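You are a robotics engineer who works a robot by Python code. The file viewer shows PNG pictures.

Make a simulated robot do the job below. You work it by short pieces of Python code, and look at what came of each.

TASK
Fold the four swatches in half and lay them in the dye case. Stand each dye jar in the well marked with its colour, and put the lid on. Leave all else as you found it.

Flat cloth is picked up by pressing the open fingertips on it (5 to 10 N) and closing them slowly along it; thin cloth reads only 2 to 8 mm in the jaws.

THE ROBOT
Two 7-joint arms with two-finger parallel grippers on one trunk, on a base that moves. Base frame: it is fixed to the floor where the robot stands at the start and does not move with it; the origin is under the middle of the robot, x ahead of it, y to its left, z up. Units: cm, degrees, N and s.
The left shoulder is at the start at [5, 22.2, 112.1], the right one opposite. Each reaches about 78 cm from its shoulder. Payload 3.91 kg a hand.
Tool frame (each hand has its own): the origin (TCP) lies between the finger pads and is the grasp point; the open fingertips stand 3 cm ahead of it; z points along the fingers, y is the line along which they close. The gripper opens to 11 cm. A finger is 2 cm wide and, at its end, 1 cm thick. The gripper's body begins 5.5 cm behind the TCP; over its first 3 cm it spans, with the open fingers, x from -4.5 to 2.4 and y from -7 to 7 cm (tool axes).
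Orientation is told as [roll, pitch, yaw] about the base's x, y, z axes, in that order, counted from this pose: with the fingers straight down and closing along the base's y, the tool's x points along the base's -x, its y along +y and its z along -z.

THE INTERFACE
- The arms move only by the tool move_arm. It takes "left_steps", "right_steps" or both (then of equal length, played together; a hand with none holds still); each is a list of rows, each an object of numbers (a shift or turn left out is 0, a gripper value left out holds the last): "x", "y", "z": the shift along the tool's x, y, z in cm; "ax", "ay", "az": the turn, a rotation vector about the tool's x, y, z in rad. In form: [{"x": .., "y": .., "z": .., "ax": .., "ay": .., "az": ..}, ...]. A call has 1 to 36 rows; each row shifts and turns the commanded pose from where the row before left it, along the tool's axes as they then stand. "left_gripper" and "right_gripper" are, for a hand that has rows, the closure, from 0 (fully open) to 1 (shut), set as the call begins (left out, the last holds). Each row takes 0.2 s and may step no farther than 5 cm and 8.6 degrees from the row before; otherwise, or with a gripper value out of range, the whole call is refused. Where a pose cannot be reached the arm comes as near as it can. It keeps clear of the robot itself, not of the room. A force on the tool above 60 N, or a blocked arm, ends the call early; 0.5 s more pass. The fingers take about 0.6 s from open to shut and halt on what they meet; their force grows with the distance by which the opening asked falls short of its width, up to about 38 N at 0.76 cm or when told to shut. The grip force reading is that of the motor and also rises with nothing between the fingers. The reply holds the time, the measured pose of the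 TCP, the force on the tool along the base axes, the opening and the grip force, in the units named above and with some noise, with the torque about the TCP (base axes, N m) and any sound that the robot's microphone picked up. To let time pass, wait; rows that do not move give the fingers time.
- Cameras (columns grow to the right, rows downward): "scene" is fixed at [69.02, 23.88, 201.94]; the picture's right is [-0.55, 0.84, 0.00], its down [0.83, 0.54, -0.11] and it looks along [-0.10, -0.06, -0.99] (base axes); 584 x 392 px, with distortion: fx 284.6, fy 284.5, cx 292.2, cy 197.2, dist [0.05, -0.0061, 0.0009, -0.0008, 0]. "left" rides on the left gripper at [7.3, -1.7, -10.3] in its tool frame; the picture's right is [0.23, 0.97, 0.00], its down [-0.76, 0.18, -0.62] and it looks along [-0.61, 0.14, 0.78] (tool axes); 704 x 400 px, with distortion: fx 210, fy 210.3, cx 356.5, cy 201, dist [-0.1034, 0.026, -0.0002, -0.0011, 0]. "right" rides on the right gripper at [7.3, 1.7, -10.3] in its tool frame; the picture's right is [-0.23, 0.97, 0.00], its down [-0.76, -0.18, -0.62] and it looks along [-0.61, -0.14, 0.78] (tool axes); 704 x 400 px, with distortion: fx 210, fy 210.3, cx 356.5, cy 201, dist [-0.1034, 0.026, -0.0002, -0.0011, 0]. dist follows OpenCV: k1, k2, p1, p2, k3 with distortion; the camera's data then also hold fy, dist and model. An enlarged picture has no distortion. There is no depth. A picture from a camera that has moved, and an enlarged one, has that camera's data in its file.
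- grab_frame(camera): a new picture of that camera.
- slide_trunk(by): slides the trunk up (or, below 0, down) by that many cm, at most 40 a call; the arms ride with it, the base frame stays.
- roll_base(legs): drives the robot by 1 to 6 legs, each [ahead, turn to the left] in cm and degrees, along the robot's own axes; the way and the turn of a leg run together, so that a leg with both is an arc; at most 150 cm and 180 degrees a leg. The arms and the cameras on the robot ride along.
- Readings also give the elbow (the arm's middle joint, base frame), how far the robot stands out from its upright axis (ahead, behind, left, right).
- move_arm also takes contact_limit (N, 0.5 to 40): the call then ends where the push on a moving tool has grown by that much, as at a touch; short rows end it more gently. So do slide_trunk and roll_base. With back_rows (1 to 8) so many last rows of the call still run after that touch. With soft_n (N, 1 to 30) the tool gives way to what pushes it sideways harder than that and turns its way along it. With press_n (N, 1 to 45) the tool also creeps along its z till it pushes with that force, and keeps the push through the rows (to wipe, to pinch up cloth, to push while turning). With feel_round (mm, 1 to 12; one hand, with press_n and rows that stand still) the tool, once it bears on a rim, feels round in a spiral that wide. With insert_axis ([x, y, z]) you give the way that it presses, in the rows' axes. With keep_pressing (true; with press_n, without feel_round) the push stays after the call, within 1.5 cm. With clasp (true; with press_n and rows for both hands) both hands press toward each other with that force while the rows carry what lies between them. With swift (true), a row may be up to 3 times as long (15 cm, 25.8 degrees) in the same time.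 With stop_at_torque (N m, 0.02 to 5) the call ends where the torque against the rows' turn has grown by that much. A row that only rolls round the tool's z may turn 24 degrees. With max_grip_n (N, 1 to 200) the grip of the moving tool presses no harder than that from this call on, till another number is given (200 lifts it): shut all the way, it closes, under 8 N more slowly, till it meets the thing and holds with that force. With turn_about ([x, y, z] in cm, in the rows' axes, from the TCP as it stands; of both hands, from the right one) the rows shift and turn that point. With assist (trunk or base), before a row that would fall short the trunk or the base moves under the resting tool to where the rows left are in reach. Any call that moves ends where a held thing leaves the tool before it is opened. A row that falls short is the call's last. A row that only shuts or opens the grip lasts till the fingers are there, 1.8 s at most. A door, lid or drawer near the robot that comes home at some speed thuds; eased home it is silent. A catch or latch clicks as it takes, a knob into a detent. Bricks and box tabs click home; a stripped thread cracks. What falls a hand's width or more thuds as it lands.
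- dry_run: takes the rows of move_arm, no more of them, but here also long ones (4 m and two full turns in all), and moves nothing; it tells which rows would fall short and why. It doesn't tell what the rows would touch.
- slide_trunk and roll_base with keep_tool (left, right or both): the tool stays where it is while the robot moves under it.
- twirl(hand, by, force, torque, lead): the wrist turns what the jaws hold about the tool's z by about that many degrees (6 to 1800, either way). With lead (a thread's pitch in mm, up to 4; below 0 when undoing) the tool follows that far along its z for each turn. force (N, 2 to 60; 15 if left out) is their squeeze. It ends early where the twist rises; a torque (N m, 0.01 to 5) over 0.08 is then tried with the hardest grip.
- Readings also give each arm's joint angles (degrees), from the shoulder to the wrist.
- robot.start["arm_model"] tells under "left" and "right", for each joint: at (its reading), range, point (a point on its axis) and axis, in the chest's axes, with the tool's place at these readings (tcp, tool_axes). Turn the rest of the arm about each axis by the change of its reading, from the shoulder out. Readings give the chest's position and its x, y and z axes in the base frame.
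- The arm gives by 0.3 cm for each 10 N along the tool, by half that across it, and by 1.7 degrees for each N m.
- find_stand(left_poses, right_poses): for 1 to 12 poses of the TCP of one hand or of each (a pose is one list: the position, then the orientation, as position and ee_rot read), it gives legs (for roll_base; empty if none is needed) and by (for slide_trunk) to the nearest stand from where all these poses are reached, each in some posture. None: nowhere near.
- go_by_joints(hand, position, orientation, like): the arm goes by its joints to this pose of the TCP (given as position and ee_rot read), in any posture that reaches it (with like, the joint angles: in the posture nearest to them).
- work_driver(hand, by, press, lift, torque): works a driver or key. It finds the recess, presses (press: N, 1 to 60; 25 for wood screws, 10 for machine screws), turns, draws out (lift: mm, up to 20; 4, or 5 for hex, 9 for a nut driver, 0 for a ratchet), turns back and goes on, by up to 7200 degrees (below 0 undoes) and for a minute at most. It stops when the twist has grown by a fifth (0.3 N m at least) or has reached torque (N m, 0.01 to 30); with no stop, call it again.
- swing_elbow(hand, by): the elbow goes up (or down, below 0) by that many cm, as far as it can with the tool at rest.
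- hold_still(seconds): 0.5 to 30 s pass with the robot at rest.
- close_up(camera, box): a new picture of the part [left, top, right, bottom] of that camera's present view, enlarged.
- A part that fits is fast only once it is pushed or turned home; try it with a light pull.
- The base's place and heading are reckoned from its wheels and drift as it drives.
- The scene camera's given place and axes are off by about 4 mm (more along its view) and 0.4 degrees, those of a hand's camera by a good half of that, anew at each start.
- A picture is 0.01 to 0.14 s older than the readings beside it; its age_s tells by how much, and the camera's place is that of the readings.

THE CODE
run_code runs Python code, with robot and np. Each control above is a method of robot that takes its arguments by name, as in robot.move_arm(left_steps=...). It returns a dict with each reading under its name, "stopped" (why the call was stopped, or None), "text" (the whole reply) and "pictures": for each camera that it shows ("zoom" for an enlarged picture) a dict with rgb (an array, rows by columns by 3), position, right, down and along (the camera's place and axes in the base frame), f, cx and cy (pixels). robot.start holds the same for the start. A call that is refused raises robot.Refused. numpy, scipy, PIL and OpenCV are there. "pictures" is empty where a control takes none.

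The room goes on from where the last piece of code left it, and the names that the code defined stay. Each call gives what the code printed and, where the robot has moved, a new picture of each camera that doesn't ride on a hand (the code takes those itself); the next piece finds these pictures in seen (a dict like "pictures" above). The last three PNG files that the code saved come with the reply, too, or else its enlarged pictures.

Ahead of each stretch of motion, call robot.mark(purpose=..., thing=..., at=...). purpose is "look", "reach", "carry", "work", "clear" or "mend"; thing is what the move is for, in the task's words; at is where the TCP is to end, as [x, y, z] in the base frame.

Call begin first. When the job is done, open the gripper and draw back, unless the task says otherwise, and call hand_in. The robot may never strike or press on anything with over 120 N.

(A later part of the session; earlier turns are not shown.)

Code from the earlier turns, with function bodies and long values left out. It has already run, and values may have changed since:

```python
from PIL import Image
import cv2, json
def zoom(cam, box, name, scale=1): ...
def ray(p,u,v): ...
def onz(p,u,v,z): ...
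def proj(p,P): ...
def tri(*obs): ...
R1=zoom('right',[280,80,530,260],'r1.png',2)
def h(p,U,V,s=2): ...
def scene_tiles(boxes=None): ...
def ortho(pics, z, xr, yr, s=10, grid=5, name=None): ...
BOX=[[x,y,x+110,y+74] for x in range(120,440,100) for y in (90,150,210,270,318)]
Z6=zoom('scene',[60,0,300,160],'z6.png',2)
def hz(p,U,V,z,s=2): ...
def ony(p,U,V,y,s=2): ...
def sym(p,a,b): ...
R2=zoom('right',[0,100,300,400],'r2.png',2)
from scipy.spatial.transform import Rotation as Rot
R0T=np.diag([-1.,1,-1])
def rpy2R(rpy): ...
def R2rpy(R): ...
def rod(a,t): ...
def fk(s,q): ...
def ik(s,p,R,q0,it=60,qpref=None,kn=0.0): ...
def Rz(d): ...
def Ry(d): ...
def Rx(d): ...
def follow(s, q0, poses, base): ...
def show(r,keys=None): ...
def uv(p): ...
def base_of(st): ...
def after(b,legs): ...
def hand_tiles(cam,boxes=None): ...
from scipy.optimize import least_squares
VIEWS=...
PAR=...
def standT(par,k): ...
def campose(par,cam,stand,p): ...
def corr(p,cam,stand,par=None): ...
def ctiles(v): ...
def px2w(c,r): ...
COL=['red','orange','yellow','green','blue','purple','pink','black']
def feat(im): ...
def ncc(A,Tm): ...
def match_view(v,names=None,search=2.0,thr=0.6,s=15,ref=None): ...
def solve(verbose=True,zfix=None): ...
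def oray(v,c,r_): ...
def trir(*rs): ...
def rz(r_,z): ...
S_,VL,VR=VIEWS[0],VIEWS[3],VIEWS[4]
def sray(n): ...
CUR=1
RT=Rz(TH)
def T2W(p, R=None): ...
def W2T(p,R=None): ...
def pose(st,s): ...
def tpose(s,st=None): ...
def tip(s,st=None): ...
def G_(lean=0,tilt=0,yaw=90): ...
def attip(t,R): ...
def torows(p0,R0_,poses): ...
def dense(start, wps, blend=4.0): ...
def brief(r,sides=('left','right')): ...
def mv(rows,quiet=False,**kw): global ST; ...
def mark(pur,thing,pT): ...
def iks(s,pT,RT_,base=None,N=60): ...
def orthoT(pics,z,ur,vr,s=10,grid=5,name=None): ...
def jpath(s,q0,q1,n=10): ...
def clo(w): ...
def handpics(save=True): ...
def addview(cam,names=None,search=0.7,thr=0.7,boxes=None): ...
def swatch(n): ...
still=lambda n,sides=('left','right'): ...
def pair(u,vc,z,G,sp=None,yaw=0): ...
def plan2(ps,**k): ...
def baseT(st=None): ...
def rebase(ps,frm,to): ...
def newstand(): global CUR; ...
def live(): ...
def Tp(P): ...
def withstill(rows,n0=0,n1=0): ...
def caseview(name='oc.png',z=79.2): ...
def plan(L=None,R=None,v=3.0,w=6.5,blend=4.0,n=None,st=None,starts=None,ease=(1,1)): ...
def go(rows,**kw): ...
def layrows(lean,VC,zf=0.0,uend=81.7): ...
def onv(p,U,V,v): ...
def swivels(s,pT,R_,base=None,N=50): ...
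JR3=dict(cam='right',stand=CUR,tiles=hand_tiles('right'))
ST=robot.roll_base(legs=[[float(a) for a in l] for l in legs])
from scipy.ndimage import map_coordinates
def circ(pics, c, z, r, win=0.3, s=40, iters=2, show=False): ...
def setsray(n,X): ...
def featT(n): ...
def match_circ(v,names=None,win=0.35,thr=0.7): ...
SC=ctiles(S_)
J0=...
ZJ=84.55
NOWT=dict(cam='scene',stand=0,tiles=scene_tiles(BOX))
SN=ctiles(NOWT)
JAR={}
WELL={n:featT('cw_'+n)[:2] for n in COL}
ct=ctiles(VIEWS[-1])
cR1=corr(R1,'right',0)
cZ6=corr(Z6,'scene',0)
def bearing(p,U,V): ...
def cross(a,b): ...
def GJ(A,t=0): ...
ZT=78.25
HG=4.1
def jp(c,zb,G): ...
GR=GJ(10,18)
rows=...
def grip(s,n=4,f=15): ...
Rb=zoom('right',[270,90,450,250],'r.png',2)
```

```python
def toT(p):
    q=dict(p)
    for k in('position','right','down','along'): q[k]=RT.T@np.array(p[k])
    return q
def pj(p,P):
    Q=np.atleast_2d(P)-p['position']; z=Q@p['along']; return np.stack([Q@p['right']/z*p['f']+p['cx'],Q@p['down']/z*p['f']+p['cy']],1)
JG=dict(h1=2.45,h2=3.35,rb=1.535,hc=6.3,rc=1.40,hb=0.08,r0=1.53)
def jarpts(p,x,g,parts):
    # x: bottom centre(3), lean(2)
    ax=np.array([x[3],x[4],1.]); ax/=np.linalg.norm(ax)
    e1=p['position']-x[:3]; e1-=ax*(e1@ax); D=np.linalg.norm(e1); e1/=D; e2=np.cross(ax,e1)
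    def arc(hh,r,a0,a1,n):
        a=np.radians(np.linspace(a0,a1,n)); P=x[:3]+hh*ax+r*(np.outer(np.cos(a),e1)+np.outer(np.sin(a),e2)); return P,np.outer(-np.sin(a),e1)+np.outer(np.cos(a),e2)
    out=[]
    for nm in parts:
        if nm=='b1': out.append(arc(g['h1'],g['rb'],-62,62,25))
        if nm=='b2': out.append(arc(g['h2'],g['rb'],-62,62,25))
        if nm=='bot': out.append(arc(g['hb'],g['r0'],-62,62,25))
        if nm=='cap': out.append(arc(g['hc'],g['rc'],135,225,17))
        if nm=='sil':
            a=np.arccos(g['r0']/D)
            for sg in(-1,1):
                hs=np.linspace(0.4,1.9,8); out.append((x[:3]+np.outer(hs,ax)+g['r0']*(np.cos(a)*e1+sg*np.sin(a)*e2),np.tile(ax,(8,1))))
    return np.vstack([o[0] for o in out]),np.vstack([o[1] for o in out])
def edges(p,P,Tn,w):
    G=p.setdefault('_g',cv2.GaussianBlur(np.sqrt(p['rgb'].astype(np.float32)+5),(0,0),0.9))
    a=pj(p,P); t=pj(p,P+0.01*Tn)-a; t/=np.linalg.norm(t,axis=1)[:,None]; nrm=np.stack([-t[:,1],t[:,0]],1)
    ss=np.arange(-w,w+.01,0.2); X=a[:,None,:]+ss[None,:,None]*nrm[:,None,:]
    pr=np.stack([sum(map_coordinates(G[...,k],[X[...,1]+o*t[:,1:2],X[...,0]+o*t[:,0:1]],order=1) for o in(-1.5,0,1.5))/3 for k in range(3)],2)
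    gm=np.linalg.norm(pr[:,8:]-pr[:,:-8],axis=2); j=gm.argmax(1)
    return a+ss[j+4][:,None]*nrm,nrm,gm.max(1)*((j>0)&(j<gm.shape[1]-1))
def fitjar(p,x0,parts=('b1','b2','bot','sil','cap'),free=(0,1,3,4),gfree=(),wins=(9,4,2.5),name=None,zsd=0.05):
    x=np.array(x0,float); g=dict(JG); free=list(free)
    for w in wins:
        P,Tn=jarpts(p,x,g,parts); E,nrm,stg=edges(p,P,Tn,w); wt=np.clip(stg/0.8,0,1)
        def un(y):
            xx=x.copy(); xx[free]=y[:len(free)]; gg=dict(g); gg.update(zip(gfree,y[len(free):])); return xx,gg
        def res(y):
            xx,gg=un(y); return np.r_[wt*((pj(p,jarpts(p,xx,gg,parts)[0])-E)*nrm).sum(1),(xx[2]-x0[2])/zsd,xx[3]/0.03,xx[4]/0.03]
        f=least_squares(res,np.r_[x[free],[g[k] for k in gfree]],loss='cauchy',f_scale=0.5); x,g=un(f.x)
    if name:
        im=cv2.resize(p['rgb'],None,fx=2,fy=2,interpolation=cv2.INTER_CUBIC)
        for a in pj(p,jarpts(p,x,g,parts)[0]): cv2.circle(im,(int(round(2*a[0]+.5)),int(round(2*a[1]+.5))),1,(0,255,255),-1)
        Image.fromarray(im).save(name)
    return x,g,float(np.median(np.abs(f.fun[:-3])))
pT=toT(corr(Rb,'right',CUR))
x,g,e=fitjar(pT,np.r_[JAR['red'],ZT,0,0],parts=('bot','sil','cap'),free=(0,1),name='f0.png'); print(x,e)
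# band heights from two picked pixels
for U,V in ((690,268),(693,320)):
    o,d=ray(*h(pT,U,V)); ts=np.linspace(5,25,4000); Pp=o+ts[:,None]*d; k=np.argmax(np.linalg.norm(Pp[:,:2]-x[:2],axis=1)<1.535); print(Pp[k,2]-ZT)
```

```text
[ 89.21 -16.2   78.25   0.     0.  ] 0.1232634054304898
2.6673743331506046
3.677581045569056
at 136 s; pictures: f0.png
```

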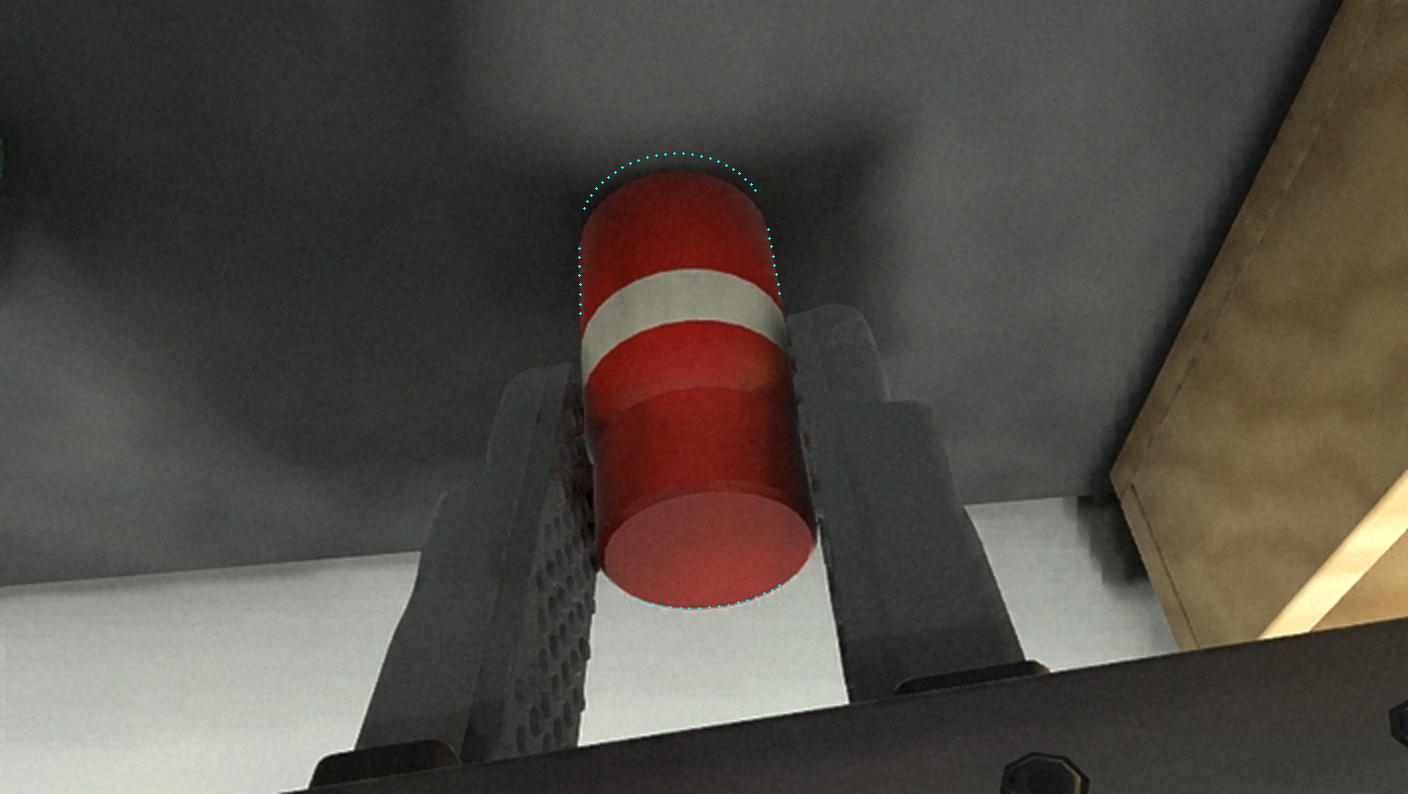

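```python
JG.update(h1=2.68,h2=3.68,hb=0.6)
x,g,e=fitjar(pT,np.r_[89.24,-16.2,ZT,0,0],free=(0,1),gfree=('h1','h2','hb','rb','r0'),name='f0.png'); print(x,g,e); JG.update(g)
def inhand(s,x):
    p,R=tpose(s); return R.T@(x[:3]-p)
IH=inhand('right',x); print('in hand',IH)
ZR=PAR['z']['rack']
def hold(c,zb,G,IH): return (np.r_[c[0],c[1],zb]-G@IH,G)
mark('carry','red dye jar',hold(WELL['red'],79.15,GR,IH)[0])
c0=x[:2]; w=WELL['red']
rows=plan(R=[hold(c0,ZT+8.5,GR,IH),hold(w+[1.0,-4],ZT+8.5,GR,IH),hold(w,ZR+3.2,GR,IH),hold(w,ZR+0.7,GR,IH)],v=[2.4,3.8,2.2,1.2],blend=[2.5,3,1.0])
go(rows)
def camfix(s,names,box=(200,0,520,180)):
    # offset of the rack as this hand's camera sees it now
    ts=[robot.close_up(camera=s,box=list(b))['pictures']['zoom'] for b in ([200,0,400,113],[330,0,530,113],[200,80,400,193],[330,80,530,193],[400,130,600,243],[120,130,320,243])]
    v=dict(cam=s,stand=CUR,tiles=ts); o=match_circ(v,names,thr=0.55); v['obs']=o
    for k,a in o.items(): print('  ',k,a[2],round(a[1],2),round(a[3],2))
    return v
def seejar(s,IH,name='f0.png',parts=('b1','b2','bot','sil','cap')):
    z=robot.close_up(camera=s,box=[270,80,450,250])['pictures']['zoom']; pT=toT(corr(z,s,CUR))
    p,R=tpose(s); x0=np.r_[p+R@IH,0,0]
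    x,g,e=fitjar(pT,x0,parts=parts,free=(0,1,2,3,4),name=name,zsd=0.02); print('jar seen',x[:3],'lean deg',np.degrees(x[3:]),'expected',x0[:3],'err',round(e,2)); return x
v=camfix('right',['cd_red','cd_orange','cw_orange','cd_yellow','cw_yellow','cw_red'])
x=seejar('right',IH)
```

```text
[ 89.21 -16.19  78.25   0.     0.  ] {'h1': np.float64(2.669416983481907), 'h2': np.float64(3.681171594921511), 'rb': np.float64(1.5346838909536582), 'hc': 6.3, 'rc': 1.4, 'hb': np.float64(0.5437527047520604), 'r0': np.float64(1.539862491468593)} 0.28994337955104305
in hand [1.31 0.01 5.85]
t 140.3 stopped: None
right tcp [73.35 29.12 87.76] tip [74.25 29.27 84.9 ] z [ 0.3   0.05 -0.95] y [-0.17  0.99 -0.  ] F [1.1, -1.8, -0.4] w 3.0 gf 13.5 
    q [84.1, -10.5, -95.2, 70.2, 68.8, -78.7, 73.7] elbow [ 61.08   0.22 108.9 ]
  > right joints allow a turn about the tool's z of: [120.0, -240.0]
  > stops so far: 1
   cd_red [-0.14  0.02] 1.0 0.85
   cd_orange [-0.14  0.02] 1.0 0.85
   cw_orange [-0.18  0.06] 0.97 1.63
   cd_yellow [-0.13  0.06] 1.0 0.84
   cw_yellow [-0.18  0.09] 0.99 1.64
   cw_red [-0.17  0.03] 0.72 1.65
jar seen [73.86 29.19 81.78] lean deg [0.57 0.9 ] expected [73.87 29.22 81.79] err 0.1
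at 140 s; pictures: scene, f0.png
```

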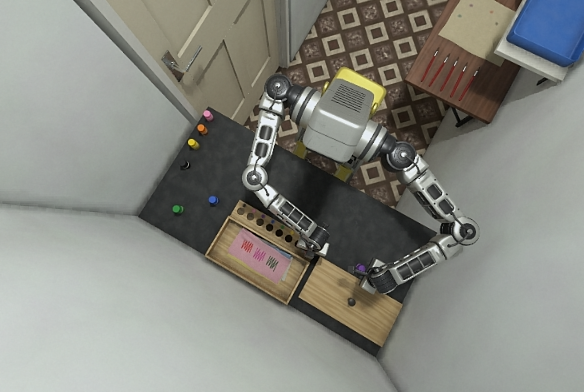

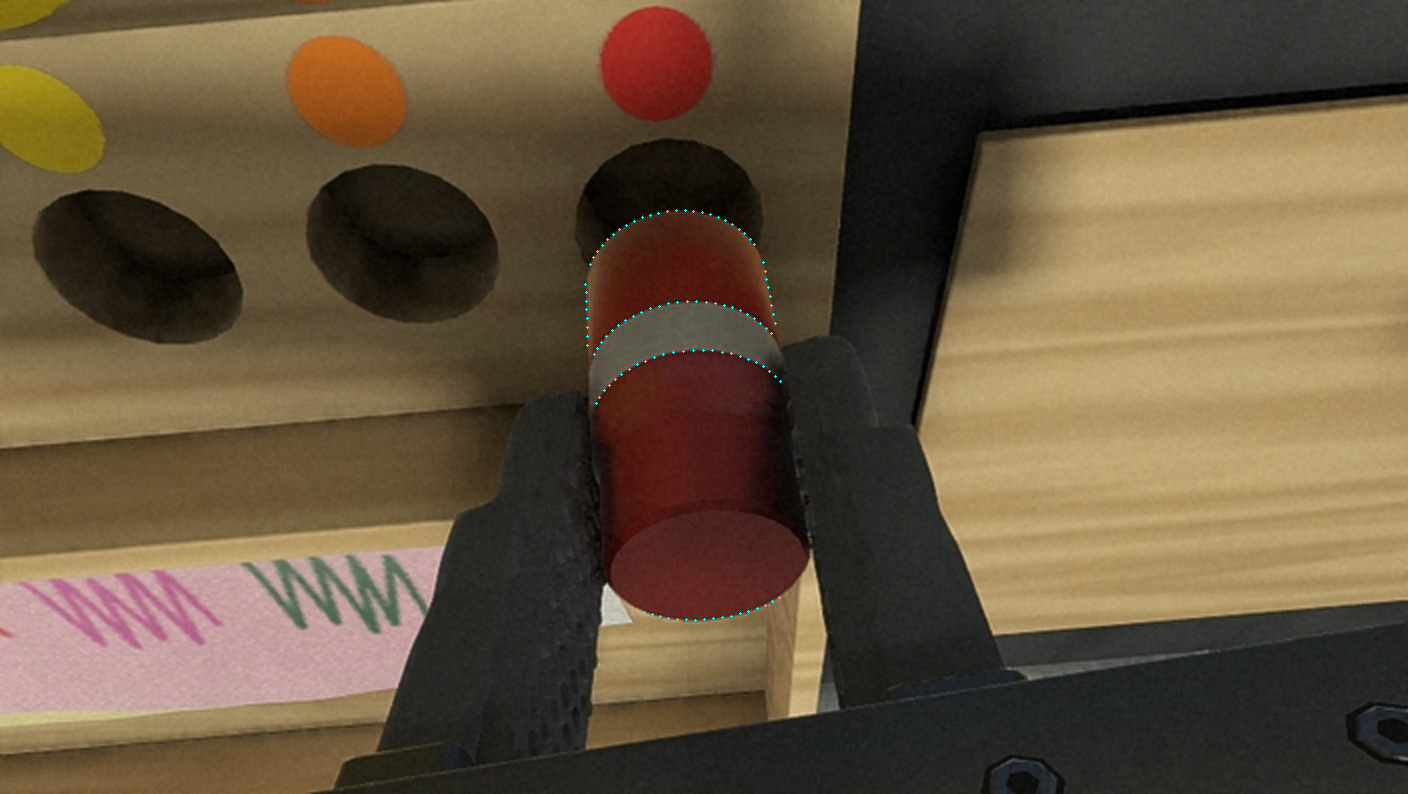

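```python
def posefix(v,s):
    o,C=campose(PAR,s,CUR,v['tiles'][0]); o=Tp(o); C=RT.T@C; p,_=tpose(s)
    X=np.array([featT(n) for n in v['obs']]); D=np.array([C@np.r_[a[0],1] for a in v['obs'].values()]); D/=np.linalg.norm(D,axis=1)[:,None]
    W=np.array([1/0.015 if a[1]>0.85 else 1/0.03 for a in v['obs'].values()])
    def T(y,P): return p+Rot.from_rotvec(np.radians(y[3:])).apply(P-p)+y[:3]
    def res(y): return np.r_[(W[:,None]*np.cross(Rot.from_rotvec(np.radians(y[3:])).apply(D),X-T(y,o))).ravel(),y[:3]/0.15,y[3:]/0.25]
    f=least_squares(res,np.zeros(6),loss='soft_l1'); print('pose fix',f.x,'rms',round(float(np.sqrt(np.mean(f.fun[:-6]**2))),2))
    return lambda P:T(f.x,np.array(P))
def insert(s,n,xj,zend=79.1):
    d=np.r_[WELL[n]-xj[:2],0]; p,R=tpose(s); print('correct by',d[:2],'bottom z',round(xj[2],2))
    dz=xj[2]-zend; k=max(0.2,xj[2]-ZR-0.25)
    ps=[(p+d*0.7-[0,0,k*0.4],R),(p+d-[0,0,k],R)]; m=int(np.ceil((dz-k)/0.45))
    ps+=[(p+d-[0,0,k+(dz-k)*(i+1)/m],R) for i in range(m)]
    r_=mv({s+'_steps':torows(p,R,ps)},contact_limit=6)
    p2,_=tpose(s); zb=xj[2]+p2[2]-p[2]; print('jar bottom now',round(zb,2)); return zb
T_=posefix(v,'right'); xj=T_(x[:3]); print(xj)
zb=insert('right','red',xj)
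Rb=zoom('right',[250,50,470,250],'r.png',2)
```

```text
pose fix [ 0.07 -0.01  0.08 -0.09 -0.31 -0.07] rms 0.43
[73.97 29.17 81.87]
correct by [-0.29 -0.03] bottom z 81.87
t 142.3 stopped: None
right tcp [73.03 29.04 85.05] tip [73.93 29.19 82.19] z [ 0.3   0.05 -0.95] y [-0.17  0.99 -0.  ] F [0.8, -1.3, 0.2] w 3.0 gf 13.5 
    q [81.7, -10.8, -98.2, 69.5, 67.3, -75.8, 74.7] elbow [ 60.87   0.33 107.8 ]
  > right joints allow a turn about the tool's z of: [120.0, -250.0]
  > stops so far: 1
jar bottom now 79.16
at 142 s; pictures: scene, r.png
```

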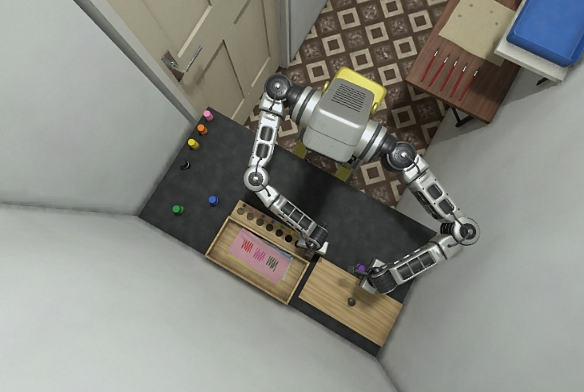

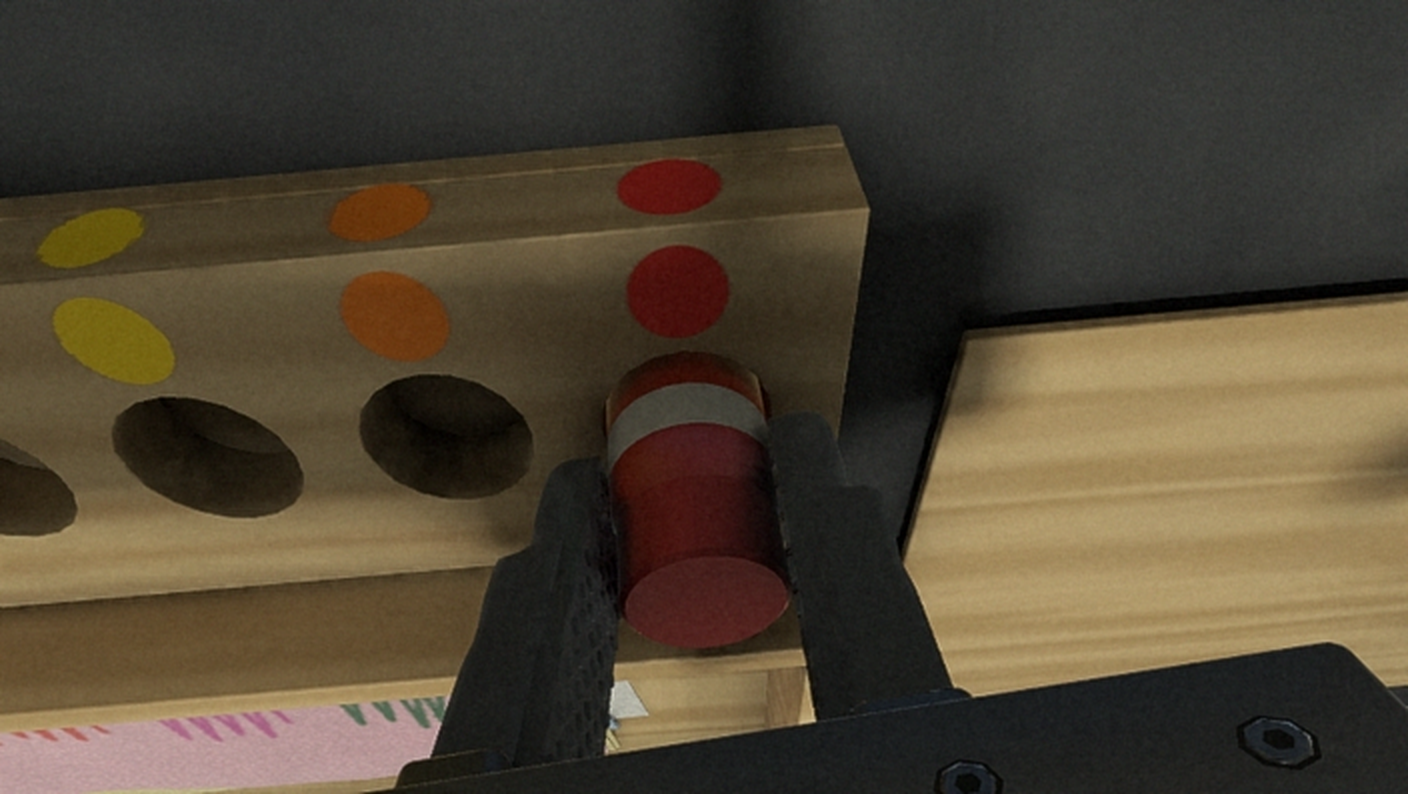

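```python
p,R=tpose('right')
mv({'right_steps':torows(p,R,[(p-[0,0,0.1*(i+1)],R) for i in range(4)])},contact_limit=5)
p2,_=tpose('right'); print('bottom',zb+p2[2]-p[2])
```

```text
t 143.7 stopped: stopped in row 4 (right hand): the force on the tool changed by as much as was asked; the commanded pose now lies on the row's line, as far along as the tool got
right tcp [73.02 29.05 85.01] tip [73.92 29.2  82.15] z [ 0.3   0.05 -0.95] y [-0.17  0.99 -0.  ] F [0.8, -1.4, 1.2] w 3.0 gf 13.2 
    q [81.6, -10.7, -98.1, 69.5, 67.2, -75.8, 74.7] elbow [ 60.87   0.33 107.8 ]
  > right joints allow a turn about the tool's z of: [120.0, -250.0]
  > stops so far: 1
  > stopped in row 4 (right hand): the force on the tool changed by as much as was asked; the commanded pose now lies on the row's line, as far along as the tool got
bottom 79.11990547259326
at 144 s; pictures: scene
```

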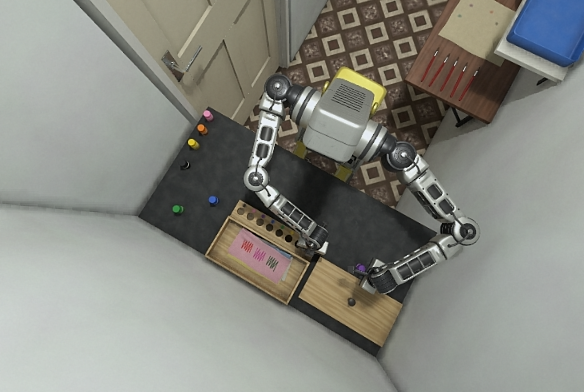

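```python
def reachjar(s,n,G,mids=(),wopen=4.5,v=None,first=True):
    p,R=tpose(s); mark('reach',n+' dye jar',jp(JAR[n],ZT,G)[0])
    wp=([(p+[0,0,6.0],R)] if first else [])+list(mids)+[jp(JAR[n],ZT+6.3,G),jp(JAR[n],ZT,G)]
    vv=v or ([2.0] if first else [])+[4.0]*(len(mids)+1)+[1.6]
    bl=([1.8] if first else [])+[6]*len(mids)+[2.2]
    rows=plan(**{s[0].upper():wp},v=vv,w=7.5,blend=bl)
    if first: rows=withstill(rows,2)
    go(rows,**{s+'_gripper':clo(wopen)})
    grip(s)
    assert 2.85<ST[s+'_grip_width']<3.15
    p,R=tpose(s); IH0=R.T@(np.r_[JAR[n],ZT]-p)
    z=robot.close_up(camera=s,box=[270,80,450,250])['pictures']['zoom']; pT=toT(corr(z,s,CUR))
    x,g,e=fitjar(pT,np.r_[JAR[n],ZT,0,0],free=(0,1,3,4),name='f1.png'); print('gripped',n,x[:2]-JAR[n],'lean',np.degrees(x[3:]),round(e,2))
    return inhand(s,x),x
def carryjar(s,n,G,IH,x,mids,v=None):
    p,R=tpose(s); w=WELL[n]; mark('carry',n+' dye jar',hold(w,79.1,G,IH)[0])
    wp=list(mids)+[hold(w,ZR+0.7,G,IH)]
    go(plan(**{s[0].upper():wp},v=v,w=7.5,blend=[2.5]+[3]*(len(mids)-2)+[1.0]))
def near(n,k=1):
    i=COL.index(n); return [p+COL[j] for j in range(max(0,i-k),min(8,i+k+1)) for p in('cd_','cw_') if p=='cd_' or COL[j] not in PLACED]
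PLACED={'red'}
GG=GJ(0,18)
robot.mark(purpose='clear',thing='red dye jar',at=[float(a) for a in T2W(tpose('right')[0]+[0,0,6])])
IH,x=reachjar('right','green',GG,mids=[jp((81,-8),ZT+8,GJ(3,18))])
w=WELL['green']
carryjar('right','green',GG,IH,x,[hold(x[:2],ZT+8.5,GG,IH),hold(w+[0.8,-3.5],ZT+8.5,GG,IH),hold(w,ZR+3.2,GG,IH)],v=[2.4,3.8,2.2,1.2])
v=camfix('right',near('green',2)); x=seejar('right',IH); xj=posefix(v,'right')(x[:3]); print(xj,WELL['green'])
```

```text
t 149.5 stopped: None
right tcp [ 85.32 -26.67  84.3 ] tip [ 86.25 -26.67  81.45] z [ 0.31 -0.   -0.95] y [-0.  1. -0.] F [1.0, -1.0, 0.5] w 4.5 gf 0.0 
    q [79.1, 52.7, -91.6, 62.8, 85.2, -60.1, 11.0] elbow [ 51.4  -29.54 108.5 ]
  > right joints allow a turn about the tool's z of: [160.0, -180.0]
  > stops so far: 1
t 151.3 stopped: None
right tcp [ 85.32 -26.67  84.32] tip [ 86.25 -26.67  81.47] z [ 0.31 -0.   -0.95] y [-0.  1. -0.] F [1.0, -1.1, 0.5] w 3.0 gf 13.9 
    q [79.1, 52.7, -91.6, 62.8, 85.2, -60.1, 11.0] elbow [ 51.4  -29.54 108.5 ]
  > right joints allow a turn about the tool's z of: [160.0, -180.0]
  > stops so far: 1
gripped green [-0.01 -0.05] lean [-0.1  1.7] 0.1
t 155.8 stopped: None
right tcp [73.28 15.13 87.93] tip [74.2  15.15 85.08] z [ 0.31  0.   -0.95] y [-0.  1.  0.] F [0.1, -0.5, 0.5] w 3.0 gf 13.8 
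    q [84.9, 15.0, -95.7, 96.6, 66.4, -81.1, 84.0] elbow [ 61.35 -12.93 109.4 ]
  > right joints allow a turn about the tool's z of: [140.0, -260.0]
  > stops so far: 1
   cd_orange [-0.14 -0.11] 1.0 0.84
   cw_orange [-0.21 -0.12] 1.0 1.62
   cd_yellow [-0.13 -0.05] 1.0 0.84
   cw_yellow [-0.19 -0.05] 1.0 1.62
   cd_green [-0.12 -0.01] 1.0 0.84
   cw_green [-0.17 -0.01] 0.68 1.64
   cd_blue [-0.12  0.02] 1.0 0.84
   cw_blue [-0.17  0.03] 0.96 1.63
   cd_purple [-0.1   0.06] 1.0 0.84
   cw_purple [-0.16  0.07] 1.0 1.63
jar seen [73.73 15.08 81.85] lean deg [0.26 1.35] expected [73.74 15.08 81.86] err 0.1
pose fix [ 0.02  0.    0.15  0.17 -0.35 -0.01] rms 0.39
[73.79 15.1  82.  ] [73.71 15.08]
at 156 s; pictures: scene, f1.png, f0.png
```

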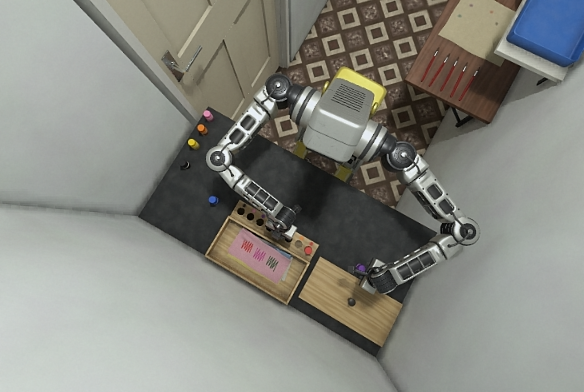

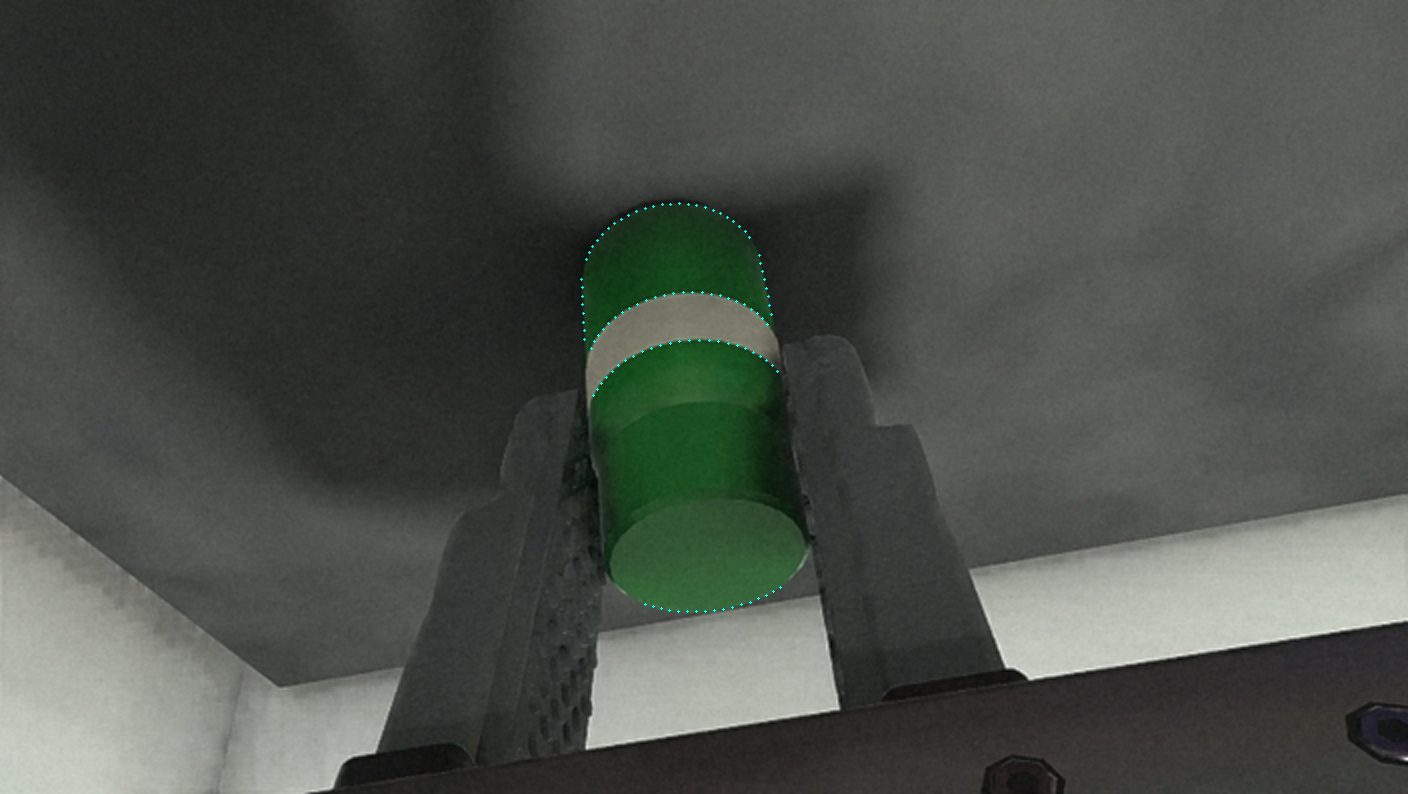

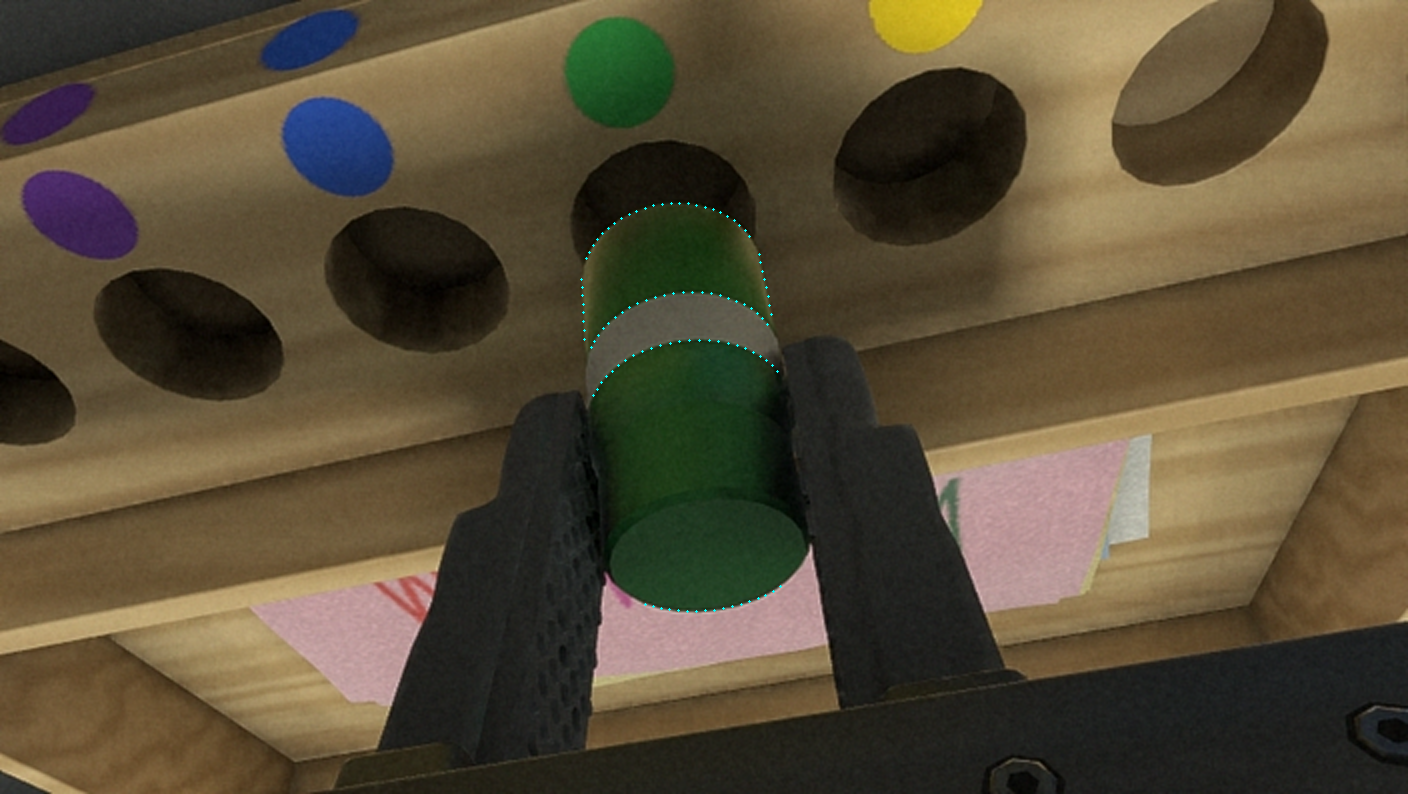

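```python
zb=insert('right','green',xj,zend=79.12); assert zb<79.3
PLACED.add('green')
def clearmark(s,n): mark('clear',n+' dye jar',tpose(s)[0]+[0,0,6])
GBl=GJ(-80,0)
clearmark('right','green')
IH,x=reachjar('right','blue',GBl,mids=[jp((74,-1),ZT+8,GJ(-40,9))])
w=WELL['blue']
carryjar('right','blue',GBl,IH,x,[hold(x[:2],ZT+6.0,GBl,IH),hold(w+[-0.3,-3.5],ZT+6.3,GBl,IH),hold(w,ZR+2.6,GBl,IH)],v=[2.2,3.6,2.0,1.2])
v=camfix('right',near('blue',2)); x=seejar('right',IH); xj=posefix(v,'right')(x[:3]); print(xj,w)
```

```text
correct by [-0.08 -0.02] bottom z 82.0
t 157.7 stopped: None
right tcp [73.17 15.08 85.1 ] tip [74.08 15.09 82.24] z [ 0.31  0.   -0.95] y [-0.  1.  0.] F [1.4, -0.8, 0.5] w 3.0 gf 13.9 
    q [82.8, 14.6, -98.5, 95.4, 64.0, -78.1, 84.9] elbow [ 61.26 -12.72 108.3 ]
  > right joints allow a turn about the tool's z of: [140.0, -260.0]
  > stops so far: 1
jar bottom now 79.17
t 162.5 stopped: None
right tcp [ 75.11 -15.87  84.42] tip [ 75.13 -15.87  81.42] z [ 0. -0. -1.] y [0.99 0.17 0.  ] F [0.8, -1.1, 0.6] w 4.5 gf 0.1 
    q [78.0, 54.7, -89.7, 89.0, 83.0, -80.3, 114.6] elbow [ 50.55 -30.19 108.5 ]
  > right joints allow a turn about the tool's z of: [50.0, -280.0]
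  > stops so far: 1
t 164.2 stopped: None
right tcp [ 75.11 -15.86  84.42] tip [ 75.13 -15.86  81.42] z [ 0. -0. -1.] y [0.99 0.17 0.  ] F [0.6, -1.2, 0.8] w 3.0 gf 13.8 
    q [78.0, 54.7, -89.7, 89.0, 83.0, -80.3, 114.6] elbow [ 50.55 -30.19 108.5 ]
  > right joints allow a turn about the tool's z of: [50.0, -280.0]
  > stops so far: 1
gripped blue [-0.01  0.  ] lean [-1.37 -0.62] 0.15
t 167.5 stopped: None
right tcp [73.63 10.42 87.9 ] tip [73.62 10.41 84.9 ] z [-0. -0. -1.] y [ 0.99  0.17 -0.  ] F [0.9, -1.2, -0.2] w 3.0 gf 14.0 
    q [82.6, 19.5, -89.9, 87.0, 83.2, -87.5, 147.4] elbow [ 60.71 -15.19 108.5 ]
  > right joints allow a turn about the tool's z of: [20.0, -320.0]
  > stops so far: 1
   cd_yellow [-0.12  0.  ] 0.74 0.85
   cw_yellow [-0.13  0.01] 0.58 1.64
   cd_green [-0.11  0.02] 1.0 0.85
   cd_blue [-0.11  0.02] 1.0 0.85
   cw_blue [-0.12  0.12] 0.58 1.57
jar seen [73.71 10.36 81.7 ] lean deg [-1.12 -0.52] expected [73.72 10.39 81.73] err 0.11
pose fix [ 0.11 -0.01  0.05  0.   -0.06 -0.06] rms 0.71
[73.82 10.35 81.75] [73.71 10.39]
at 168 s; pictures: scene, f1.png, f0.png
```

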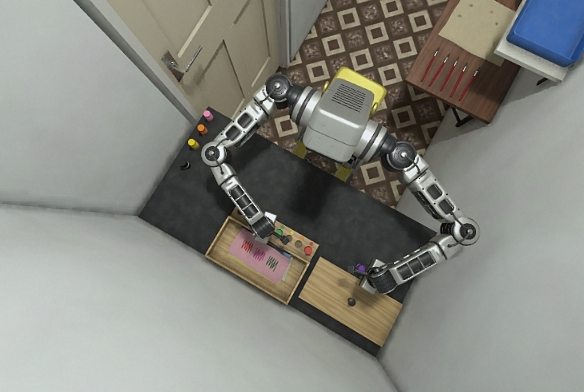

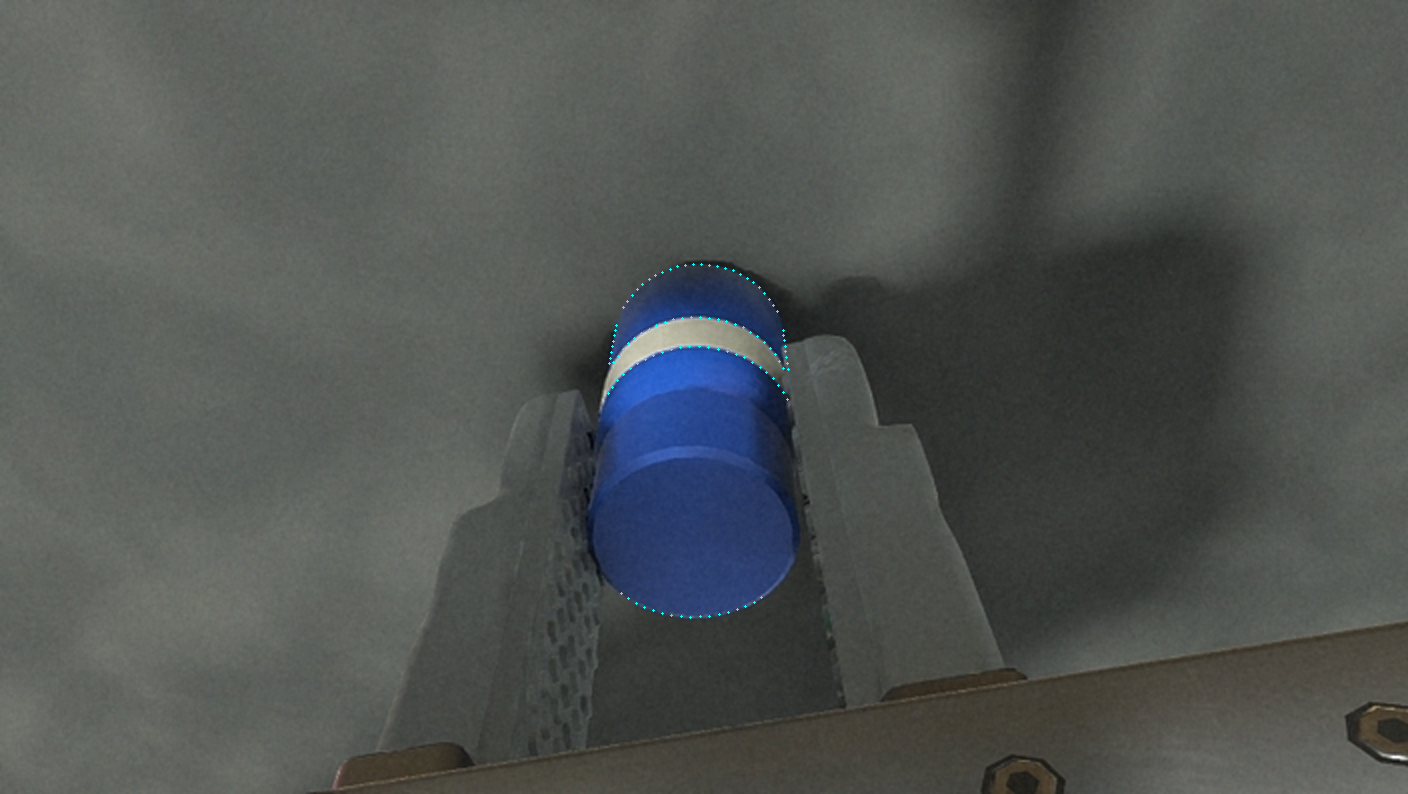

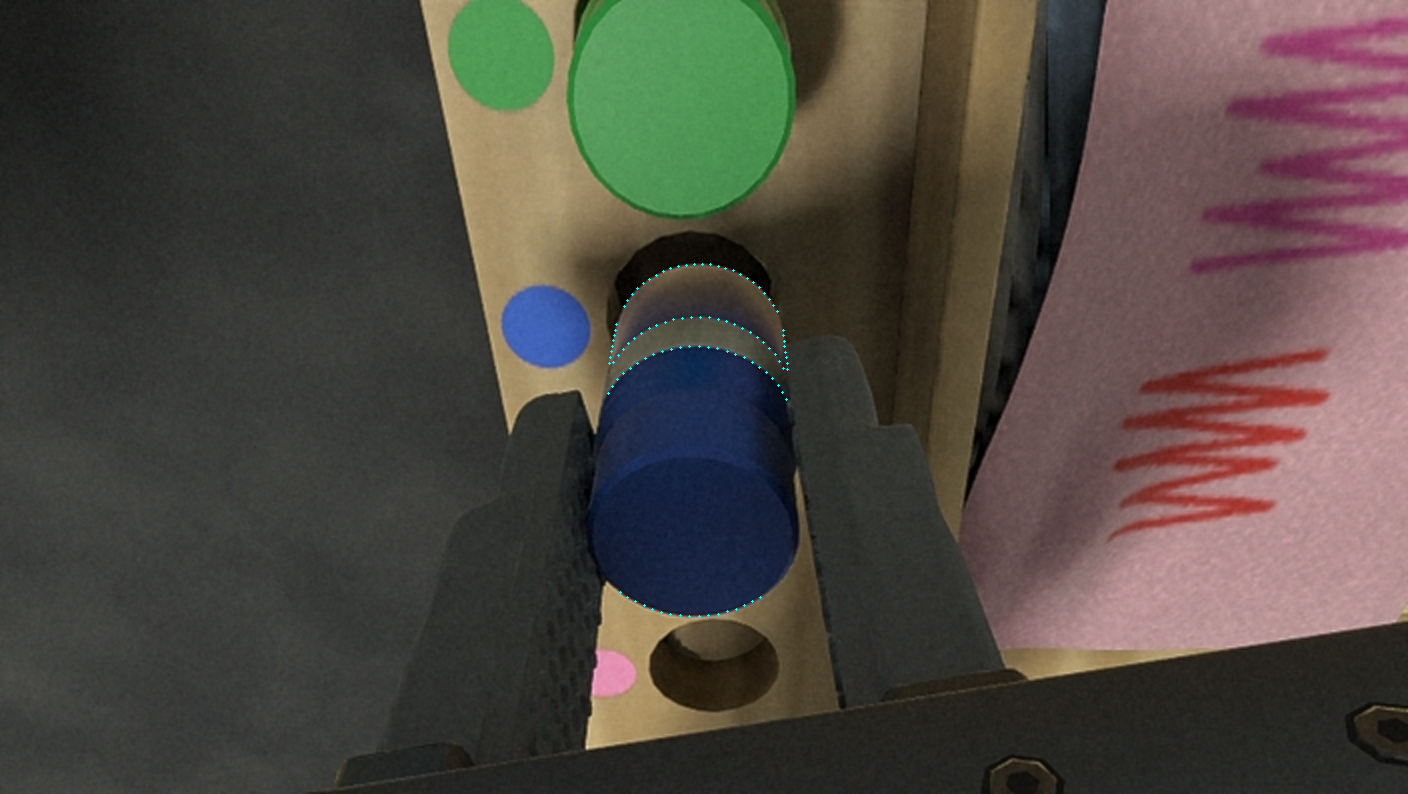

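```python
zb=insert('right','blue',xj,zend=79.1); assert zb<79.3
PLACED.add('blue')
GWl=GJ(-88,6); GWp=GJ(-68,6)
seq=[]
for n in ('black','yellow','orange','pink'):
    seq+=[(n+' hover',jp(JAR[n],ZT+7,GWl)),(n+' grip',jp(JAR[n],ZT,GWl)),(n+' up',jp(JAR[n],ZT+8,GWl)),(n+' mid',jp((66,-12),ZT+8,GJ(-78,6))),(n+' well',jp(WELL[n],79.1,GWp)),(n+' mid',jp((66,-12),ZT+8,GJ(-78,6)))]
for (nm,_),o in zip(seq,follow('right',ST['right_joint angles'],[T2W(*p) for _,p in seq],base_of(ST))): print(nm,o[0].round(0),round(o[1],2),W2T(o[2]))
```

```text
correct by [-0.11  0.04] bottom z 81.75
t 169.5 stopped: None
right tcp [73.53 10.43 85.28] tip [73.52 10.42 82.28] z [-0. -0. -1.] y [ 0.99  0.17 -0.  ] F [0.2, -1.4, -0.6] w 3.0 gf 14.3 
    q [79.9, 19.2, -91.2, 86.0, 80.8, -85.2, 147.1] elbow [ 60.51 -15.09 107.2 ]
  > right joints allow a turn about the tool's z of: [20.0, -320.0]
  > stops so far: 1
jar bottom now 79.13
black hover [ 86.  80. -89.  90.  83. -88.  98.] 0.0 [ 39.42 -35.93 111.78]
black grip [ 79.  78. -94.  88.  82. -76.  99.] 0.0 [ 40.29 -35.65 110.51]
black up [ 87.  80. -89.  90.  84. -90.  98.] 0.0 [ 39.39 -35.94 111.94]
black mid [ 87.  62. -89. 118.  84. -94. 134.] 0.0 [ 47.66 -32.51 111.56]
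black well [ 81.  40. -93.  97.  77. -86. 126.] 0.0 [ 55.97 -24.66 108.31]
black mid [ 87.  62. -89. 118.  84. -94. 134.] 0.0 [ 47.67 -32.51 111.56]
yellow hover [ 86.  98. -90. 108.  83. -87.  97.] 0.0 [ 29.87 -36.7  112.38]
yellow grip [ 80.  95. -98. 105.  80. -73. 100.] 0.0 [ 31.2  -36.78 112.09]
yellow up [ 87.  98. -89. 108.  84. -88.  97.] 0.0 [ 29.82 -36.69 112.38]
yellow mid [ 87.  62. -89. 118.  84. -94. 134.] 0.0 [ 47.66 -32.51 111.53]
yellow well [ 81.  -1. -93.  69.  78. -89. 139.] 0.0 [ 61.6   -4.59 107.29]
yellow mid [ 87.  62. -89. 118.  84. -94. 134.] 0.0 [ 47.66 -32.51 111.55]
orange hover [ 85. 113. -91. 119.  83. -85.  95.] 0.0 [ 22.43 -35.11 112.96]
orange grip [  82.  109. -102.  117.   77.  -71.   98.] 0.0 [ 24.01 -35.62 112.95]
orange up [ 86. 113. -89. 119.  84. -87.  94.] 0.0 [ 22.35 -35.09 112.91]
orange mid [ 87.  62. -88. 118.  84. -94. 134.] 0.0 [ 47.66 -32.51 111.43]
orange well [ 80. -11. -93.  58.  78. -89. 137.] 0.0 [ 60.73   0.48 107.26]
orange mid [ 87.  62. -88. 118.  84. -94. 134.] 0.0 [ 47.66 -32.51 111.45]
pink hover [ 85. 126. -92. 125.  83. -83.  87.] 0.0 [ 16.07 -31.97 113.66]
pink grip [  84.  123. -106.  122.   75.  -70.   90.] 0.0 [ 17.58 -32.9  113.25]
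pink up [ 85. 127. -90. 125.  84. -85.  86.] 0.0 [ 15.98 -31.91 113.69]
pink mid [ 86.  62. -87. 118.  84. -94. 133.] 0.0 [ 47.65 -32.51 111.19]
pink well [ 80.  32. -92.  95.  76. -88. 131.] 0.0 [ 57.95 -21.42 107.54]
pink mid [ 86.  62. -87. 118.  84. -94. 133.] 0.0 [ 47.65 -32.51 111.19]
at 170 s; pictures: scene
```

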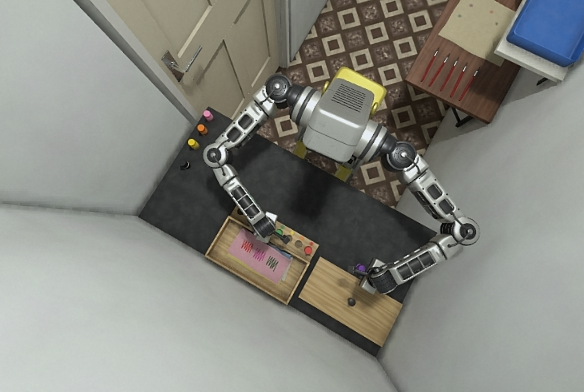

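```python
clearmark('right','blue')
IH,x=reachjar('right','black',GWl,mids=[jp((71,-14),ZT+8,GJ(-84,3))],wopen=4.4)
w=WELL['black']; GWk=GJ(-84,6)
carryjar('right','black',GWk,IH,x,[hold(x[:2],ZT+5.5,GWl,IH),hold(w+[-0.8,-4],ZT+6.0,GWk,IH),hold(w,ZR+2.6,GWk,IH)],v=[2.2,3.6,2.0,1.2])
v=camfix('right',near('black',2)); x=seejar('right',IH); xj=posefix(v,'right')(x[:3]); print(xj,w)
```

```text
t 174.7 stopped: None
right tcp [ 68.19 -34.8   84.27] tip [ 68.2  -35.1   81.29] z [ 0.   -0.1  -0.99] y [1.   0.04 0.  ] F [1.2, -1.9, -0.2] w 4.41 gf 0.1 
    q [76.1, 77.5, -90.2, 87.4, 81.5, -76.9, 99.0] elbow [ 40.19 -35.65 110.2 ]
  > right joints allow a turn about the tool's z of: [70.0, -270.0]
  > stops so far: 1
t 176.7 stopped: None
right tcp [ 68.18 -34.81  84.28] tip [ 68.19 -35.11  81.3 ] z [ 0.   -0.1  -0.99] y [1.   0.04 0.  ] F [1.4, -2.1, -0.2] w 3.0 gf 14.8 
    q [76.1, 77.5, -90.2, 87.4, 81.5, -77.0, 99.1] elbow [ 40.19 -35.65 110.2 ]
  > right joints allow a turn about the tool's z of: [70.0, -270.0]
  > stops so far: 1
gripped black [ 0.04 -0.02] lean [0.24 0.26] 0.14
t 180.3 stopped: None
right tcp [73.74 -3.45 87.83] tip [73.78 -3.76 84.85] z [ 0.01 -0.1  -0.99] y [0.99 0.1  0.  ] F [-0.2, -0.9, 0.1] w 3.0 gf 15.0 
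    q [83.0, 39.4, -90.6, 96.6, 80.1, -90.2, 141.4] elbow [ 56.22 -24.43 109.2 ]
  > right joints allow a turn about the tool's z of: [30.0, -310.0]
  > stops so far: 1
   cd_purple [-0.04  0.01] 0.61 0.85
   cd_pink [-0.04  0.01] 1.0 0.85
   cw_pink [-0.04  0.01] 1.0 1.64
   cd_black [-0.03  0.  ] 1.0 0.85
   cw_black [-0.03  0.06] 0.61 1.62
jar seen [73.78 -3.72 81.72] lean deg [ 0.13 -0.13] expected [73.77 -3.68 81.8 ] err 0.1
pose fix [ 0.02 -0.02  0.    0.01 -0.04 -0.06] rms 0.37
[73.81 -3.73 81.72] [73.73 -3.7 ]
at 180 s; pictures: scene, f1.png, f0.png
```

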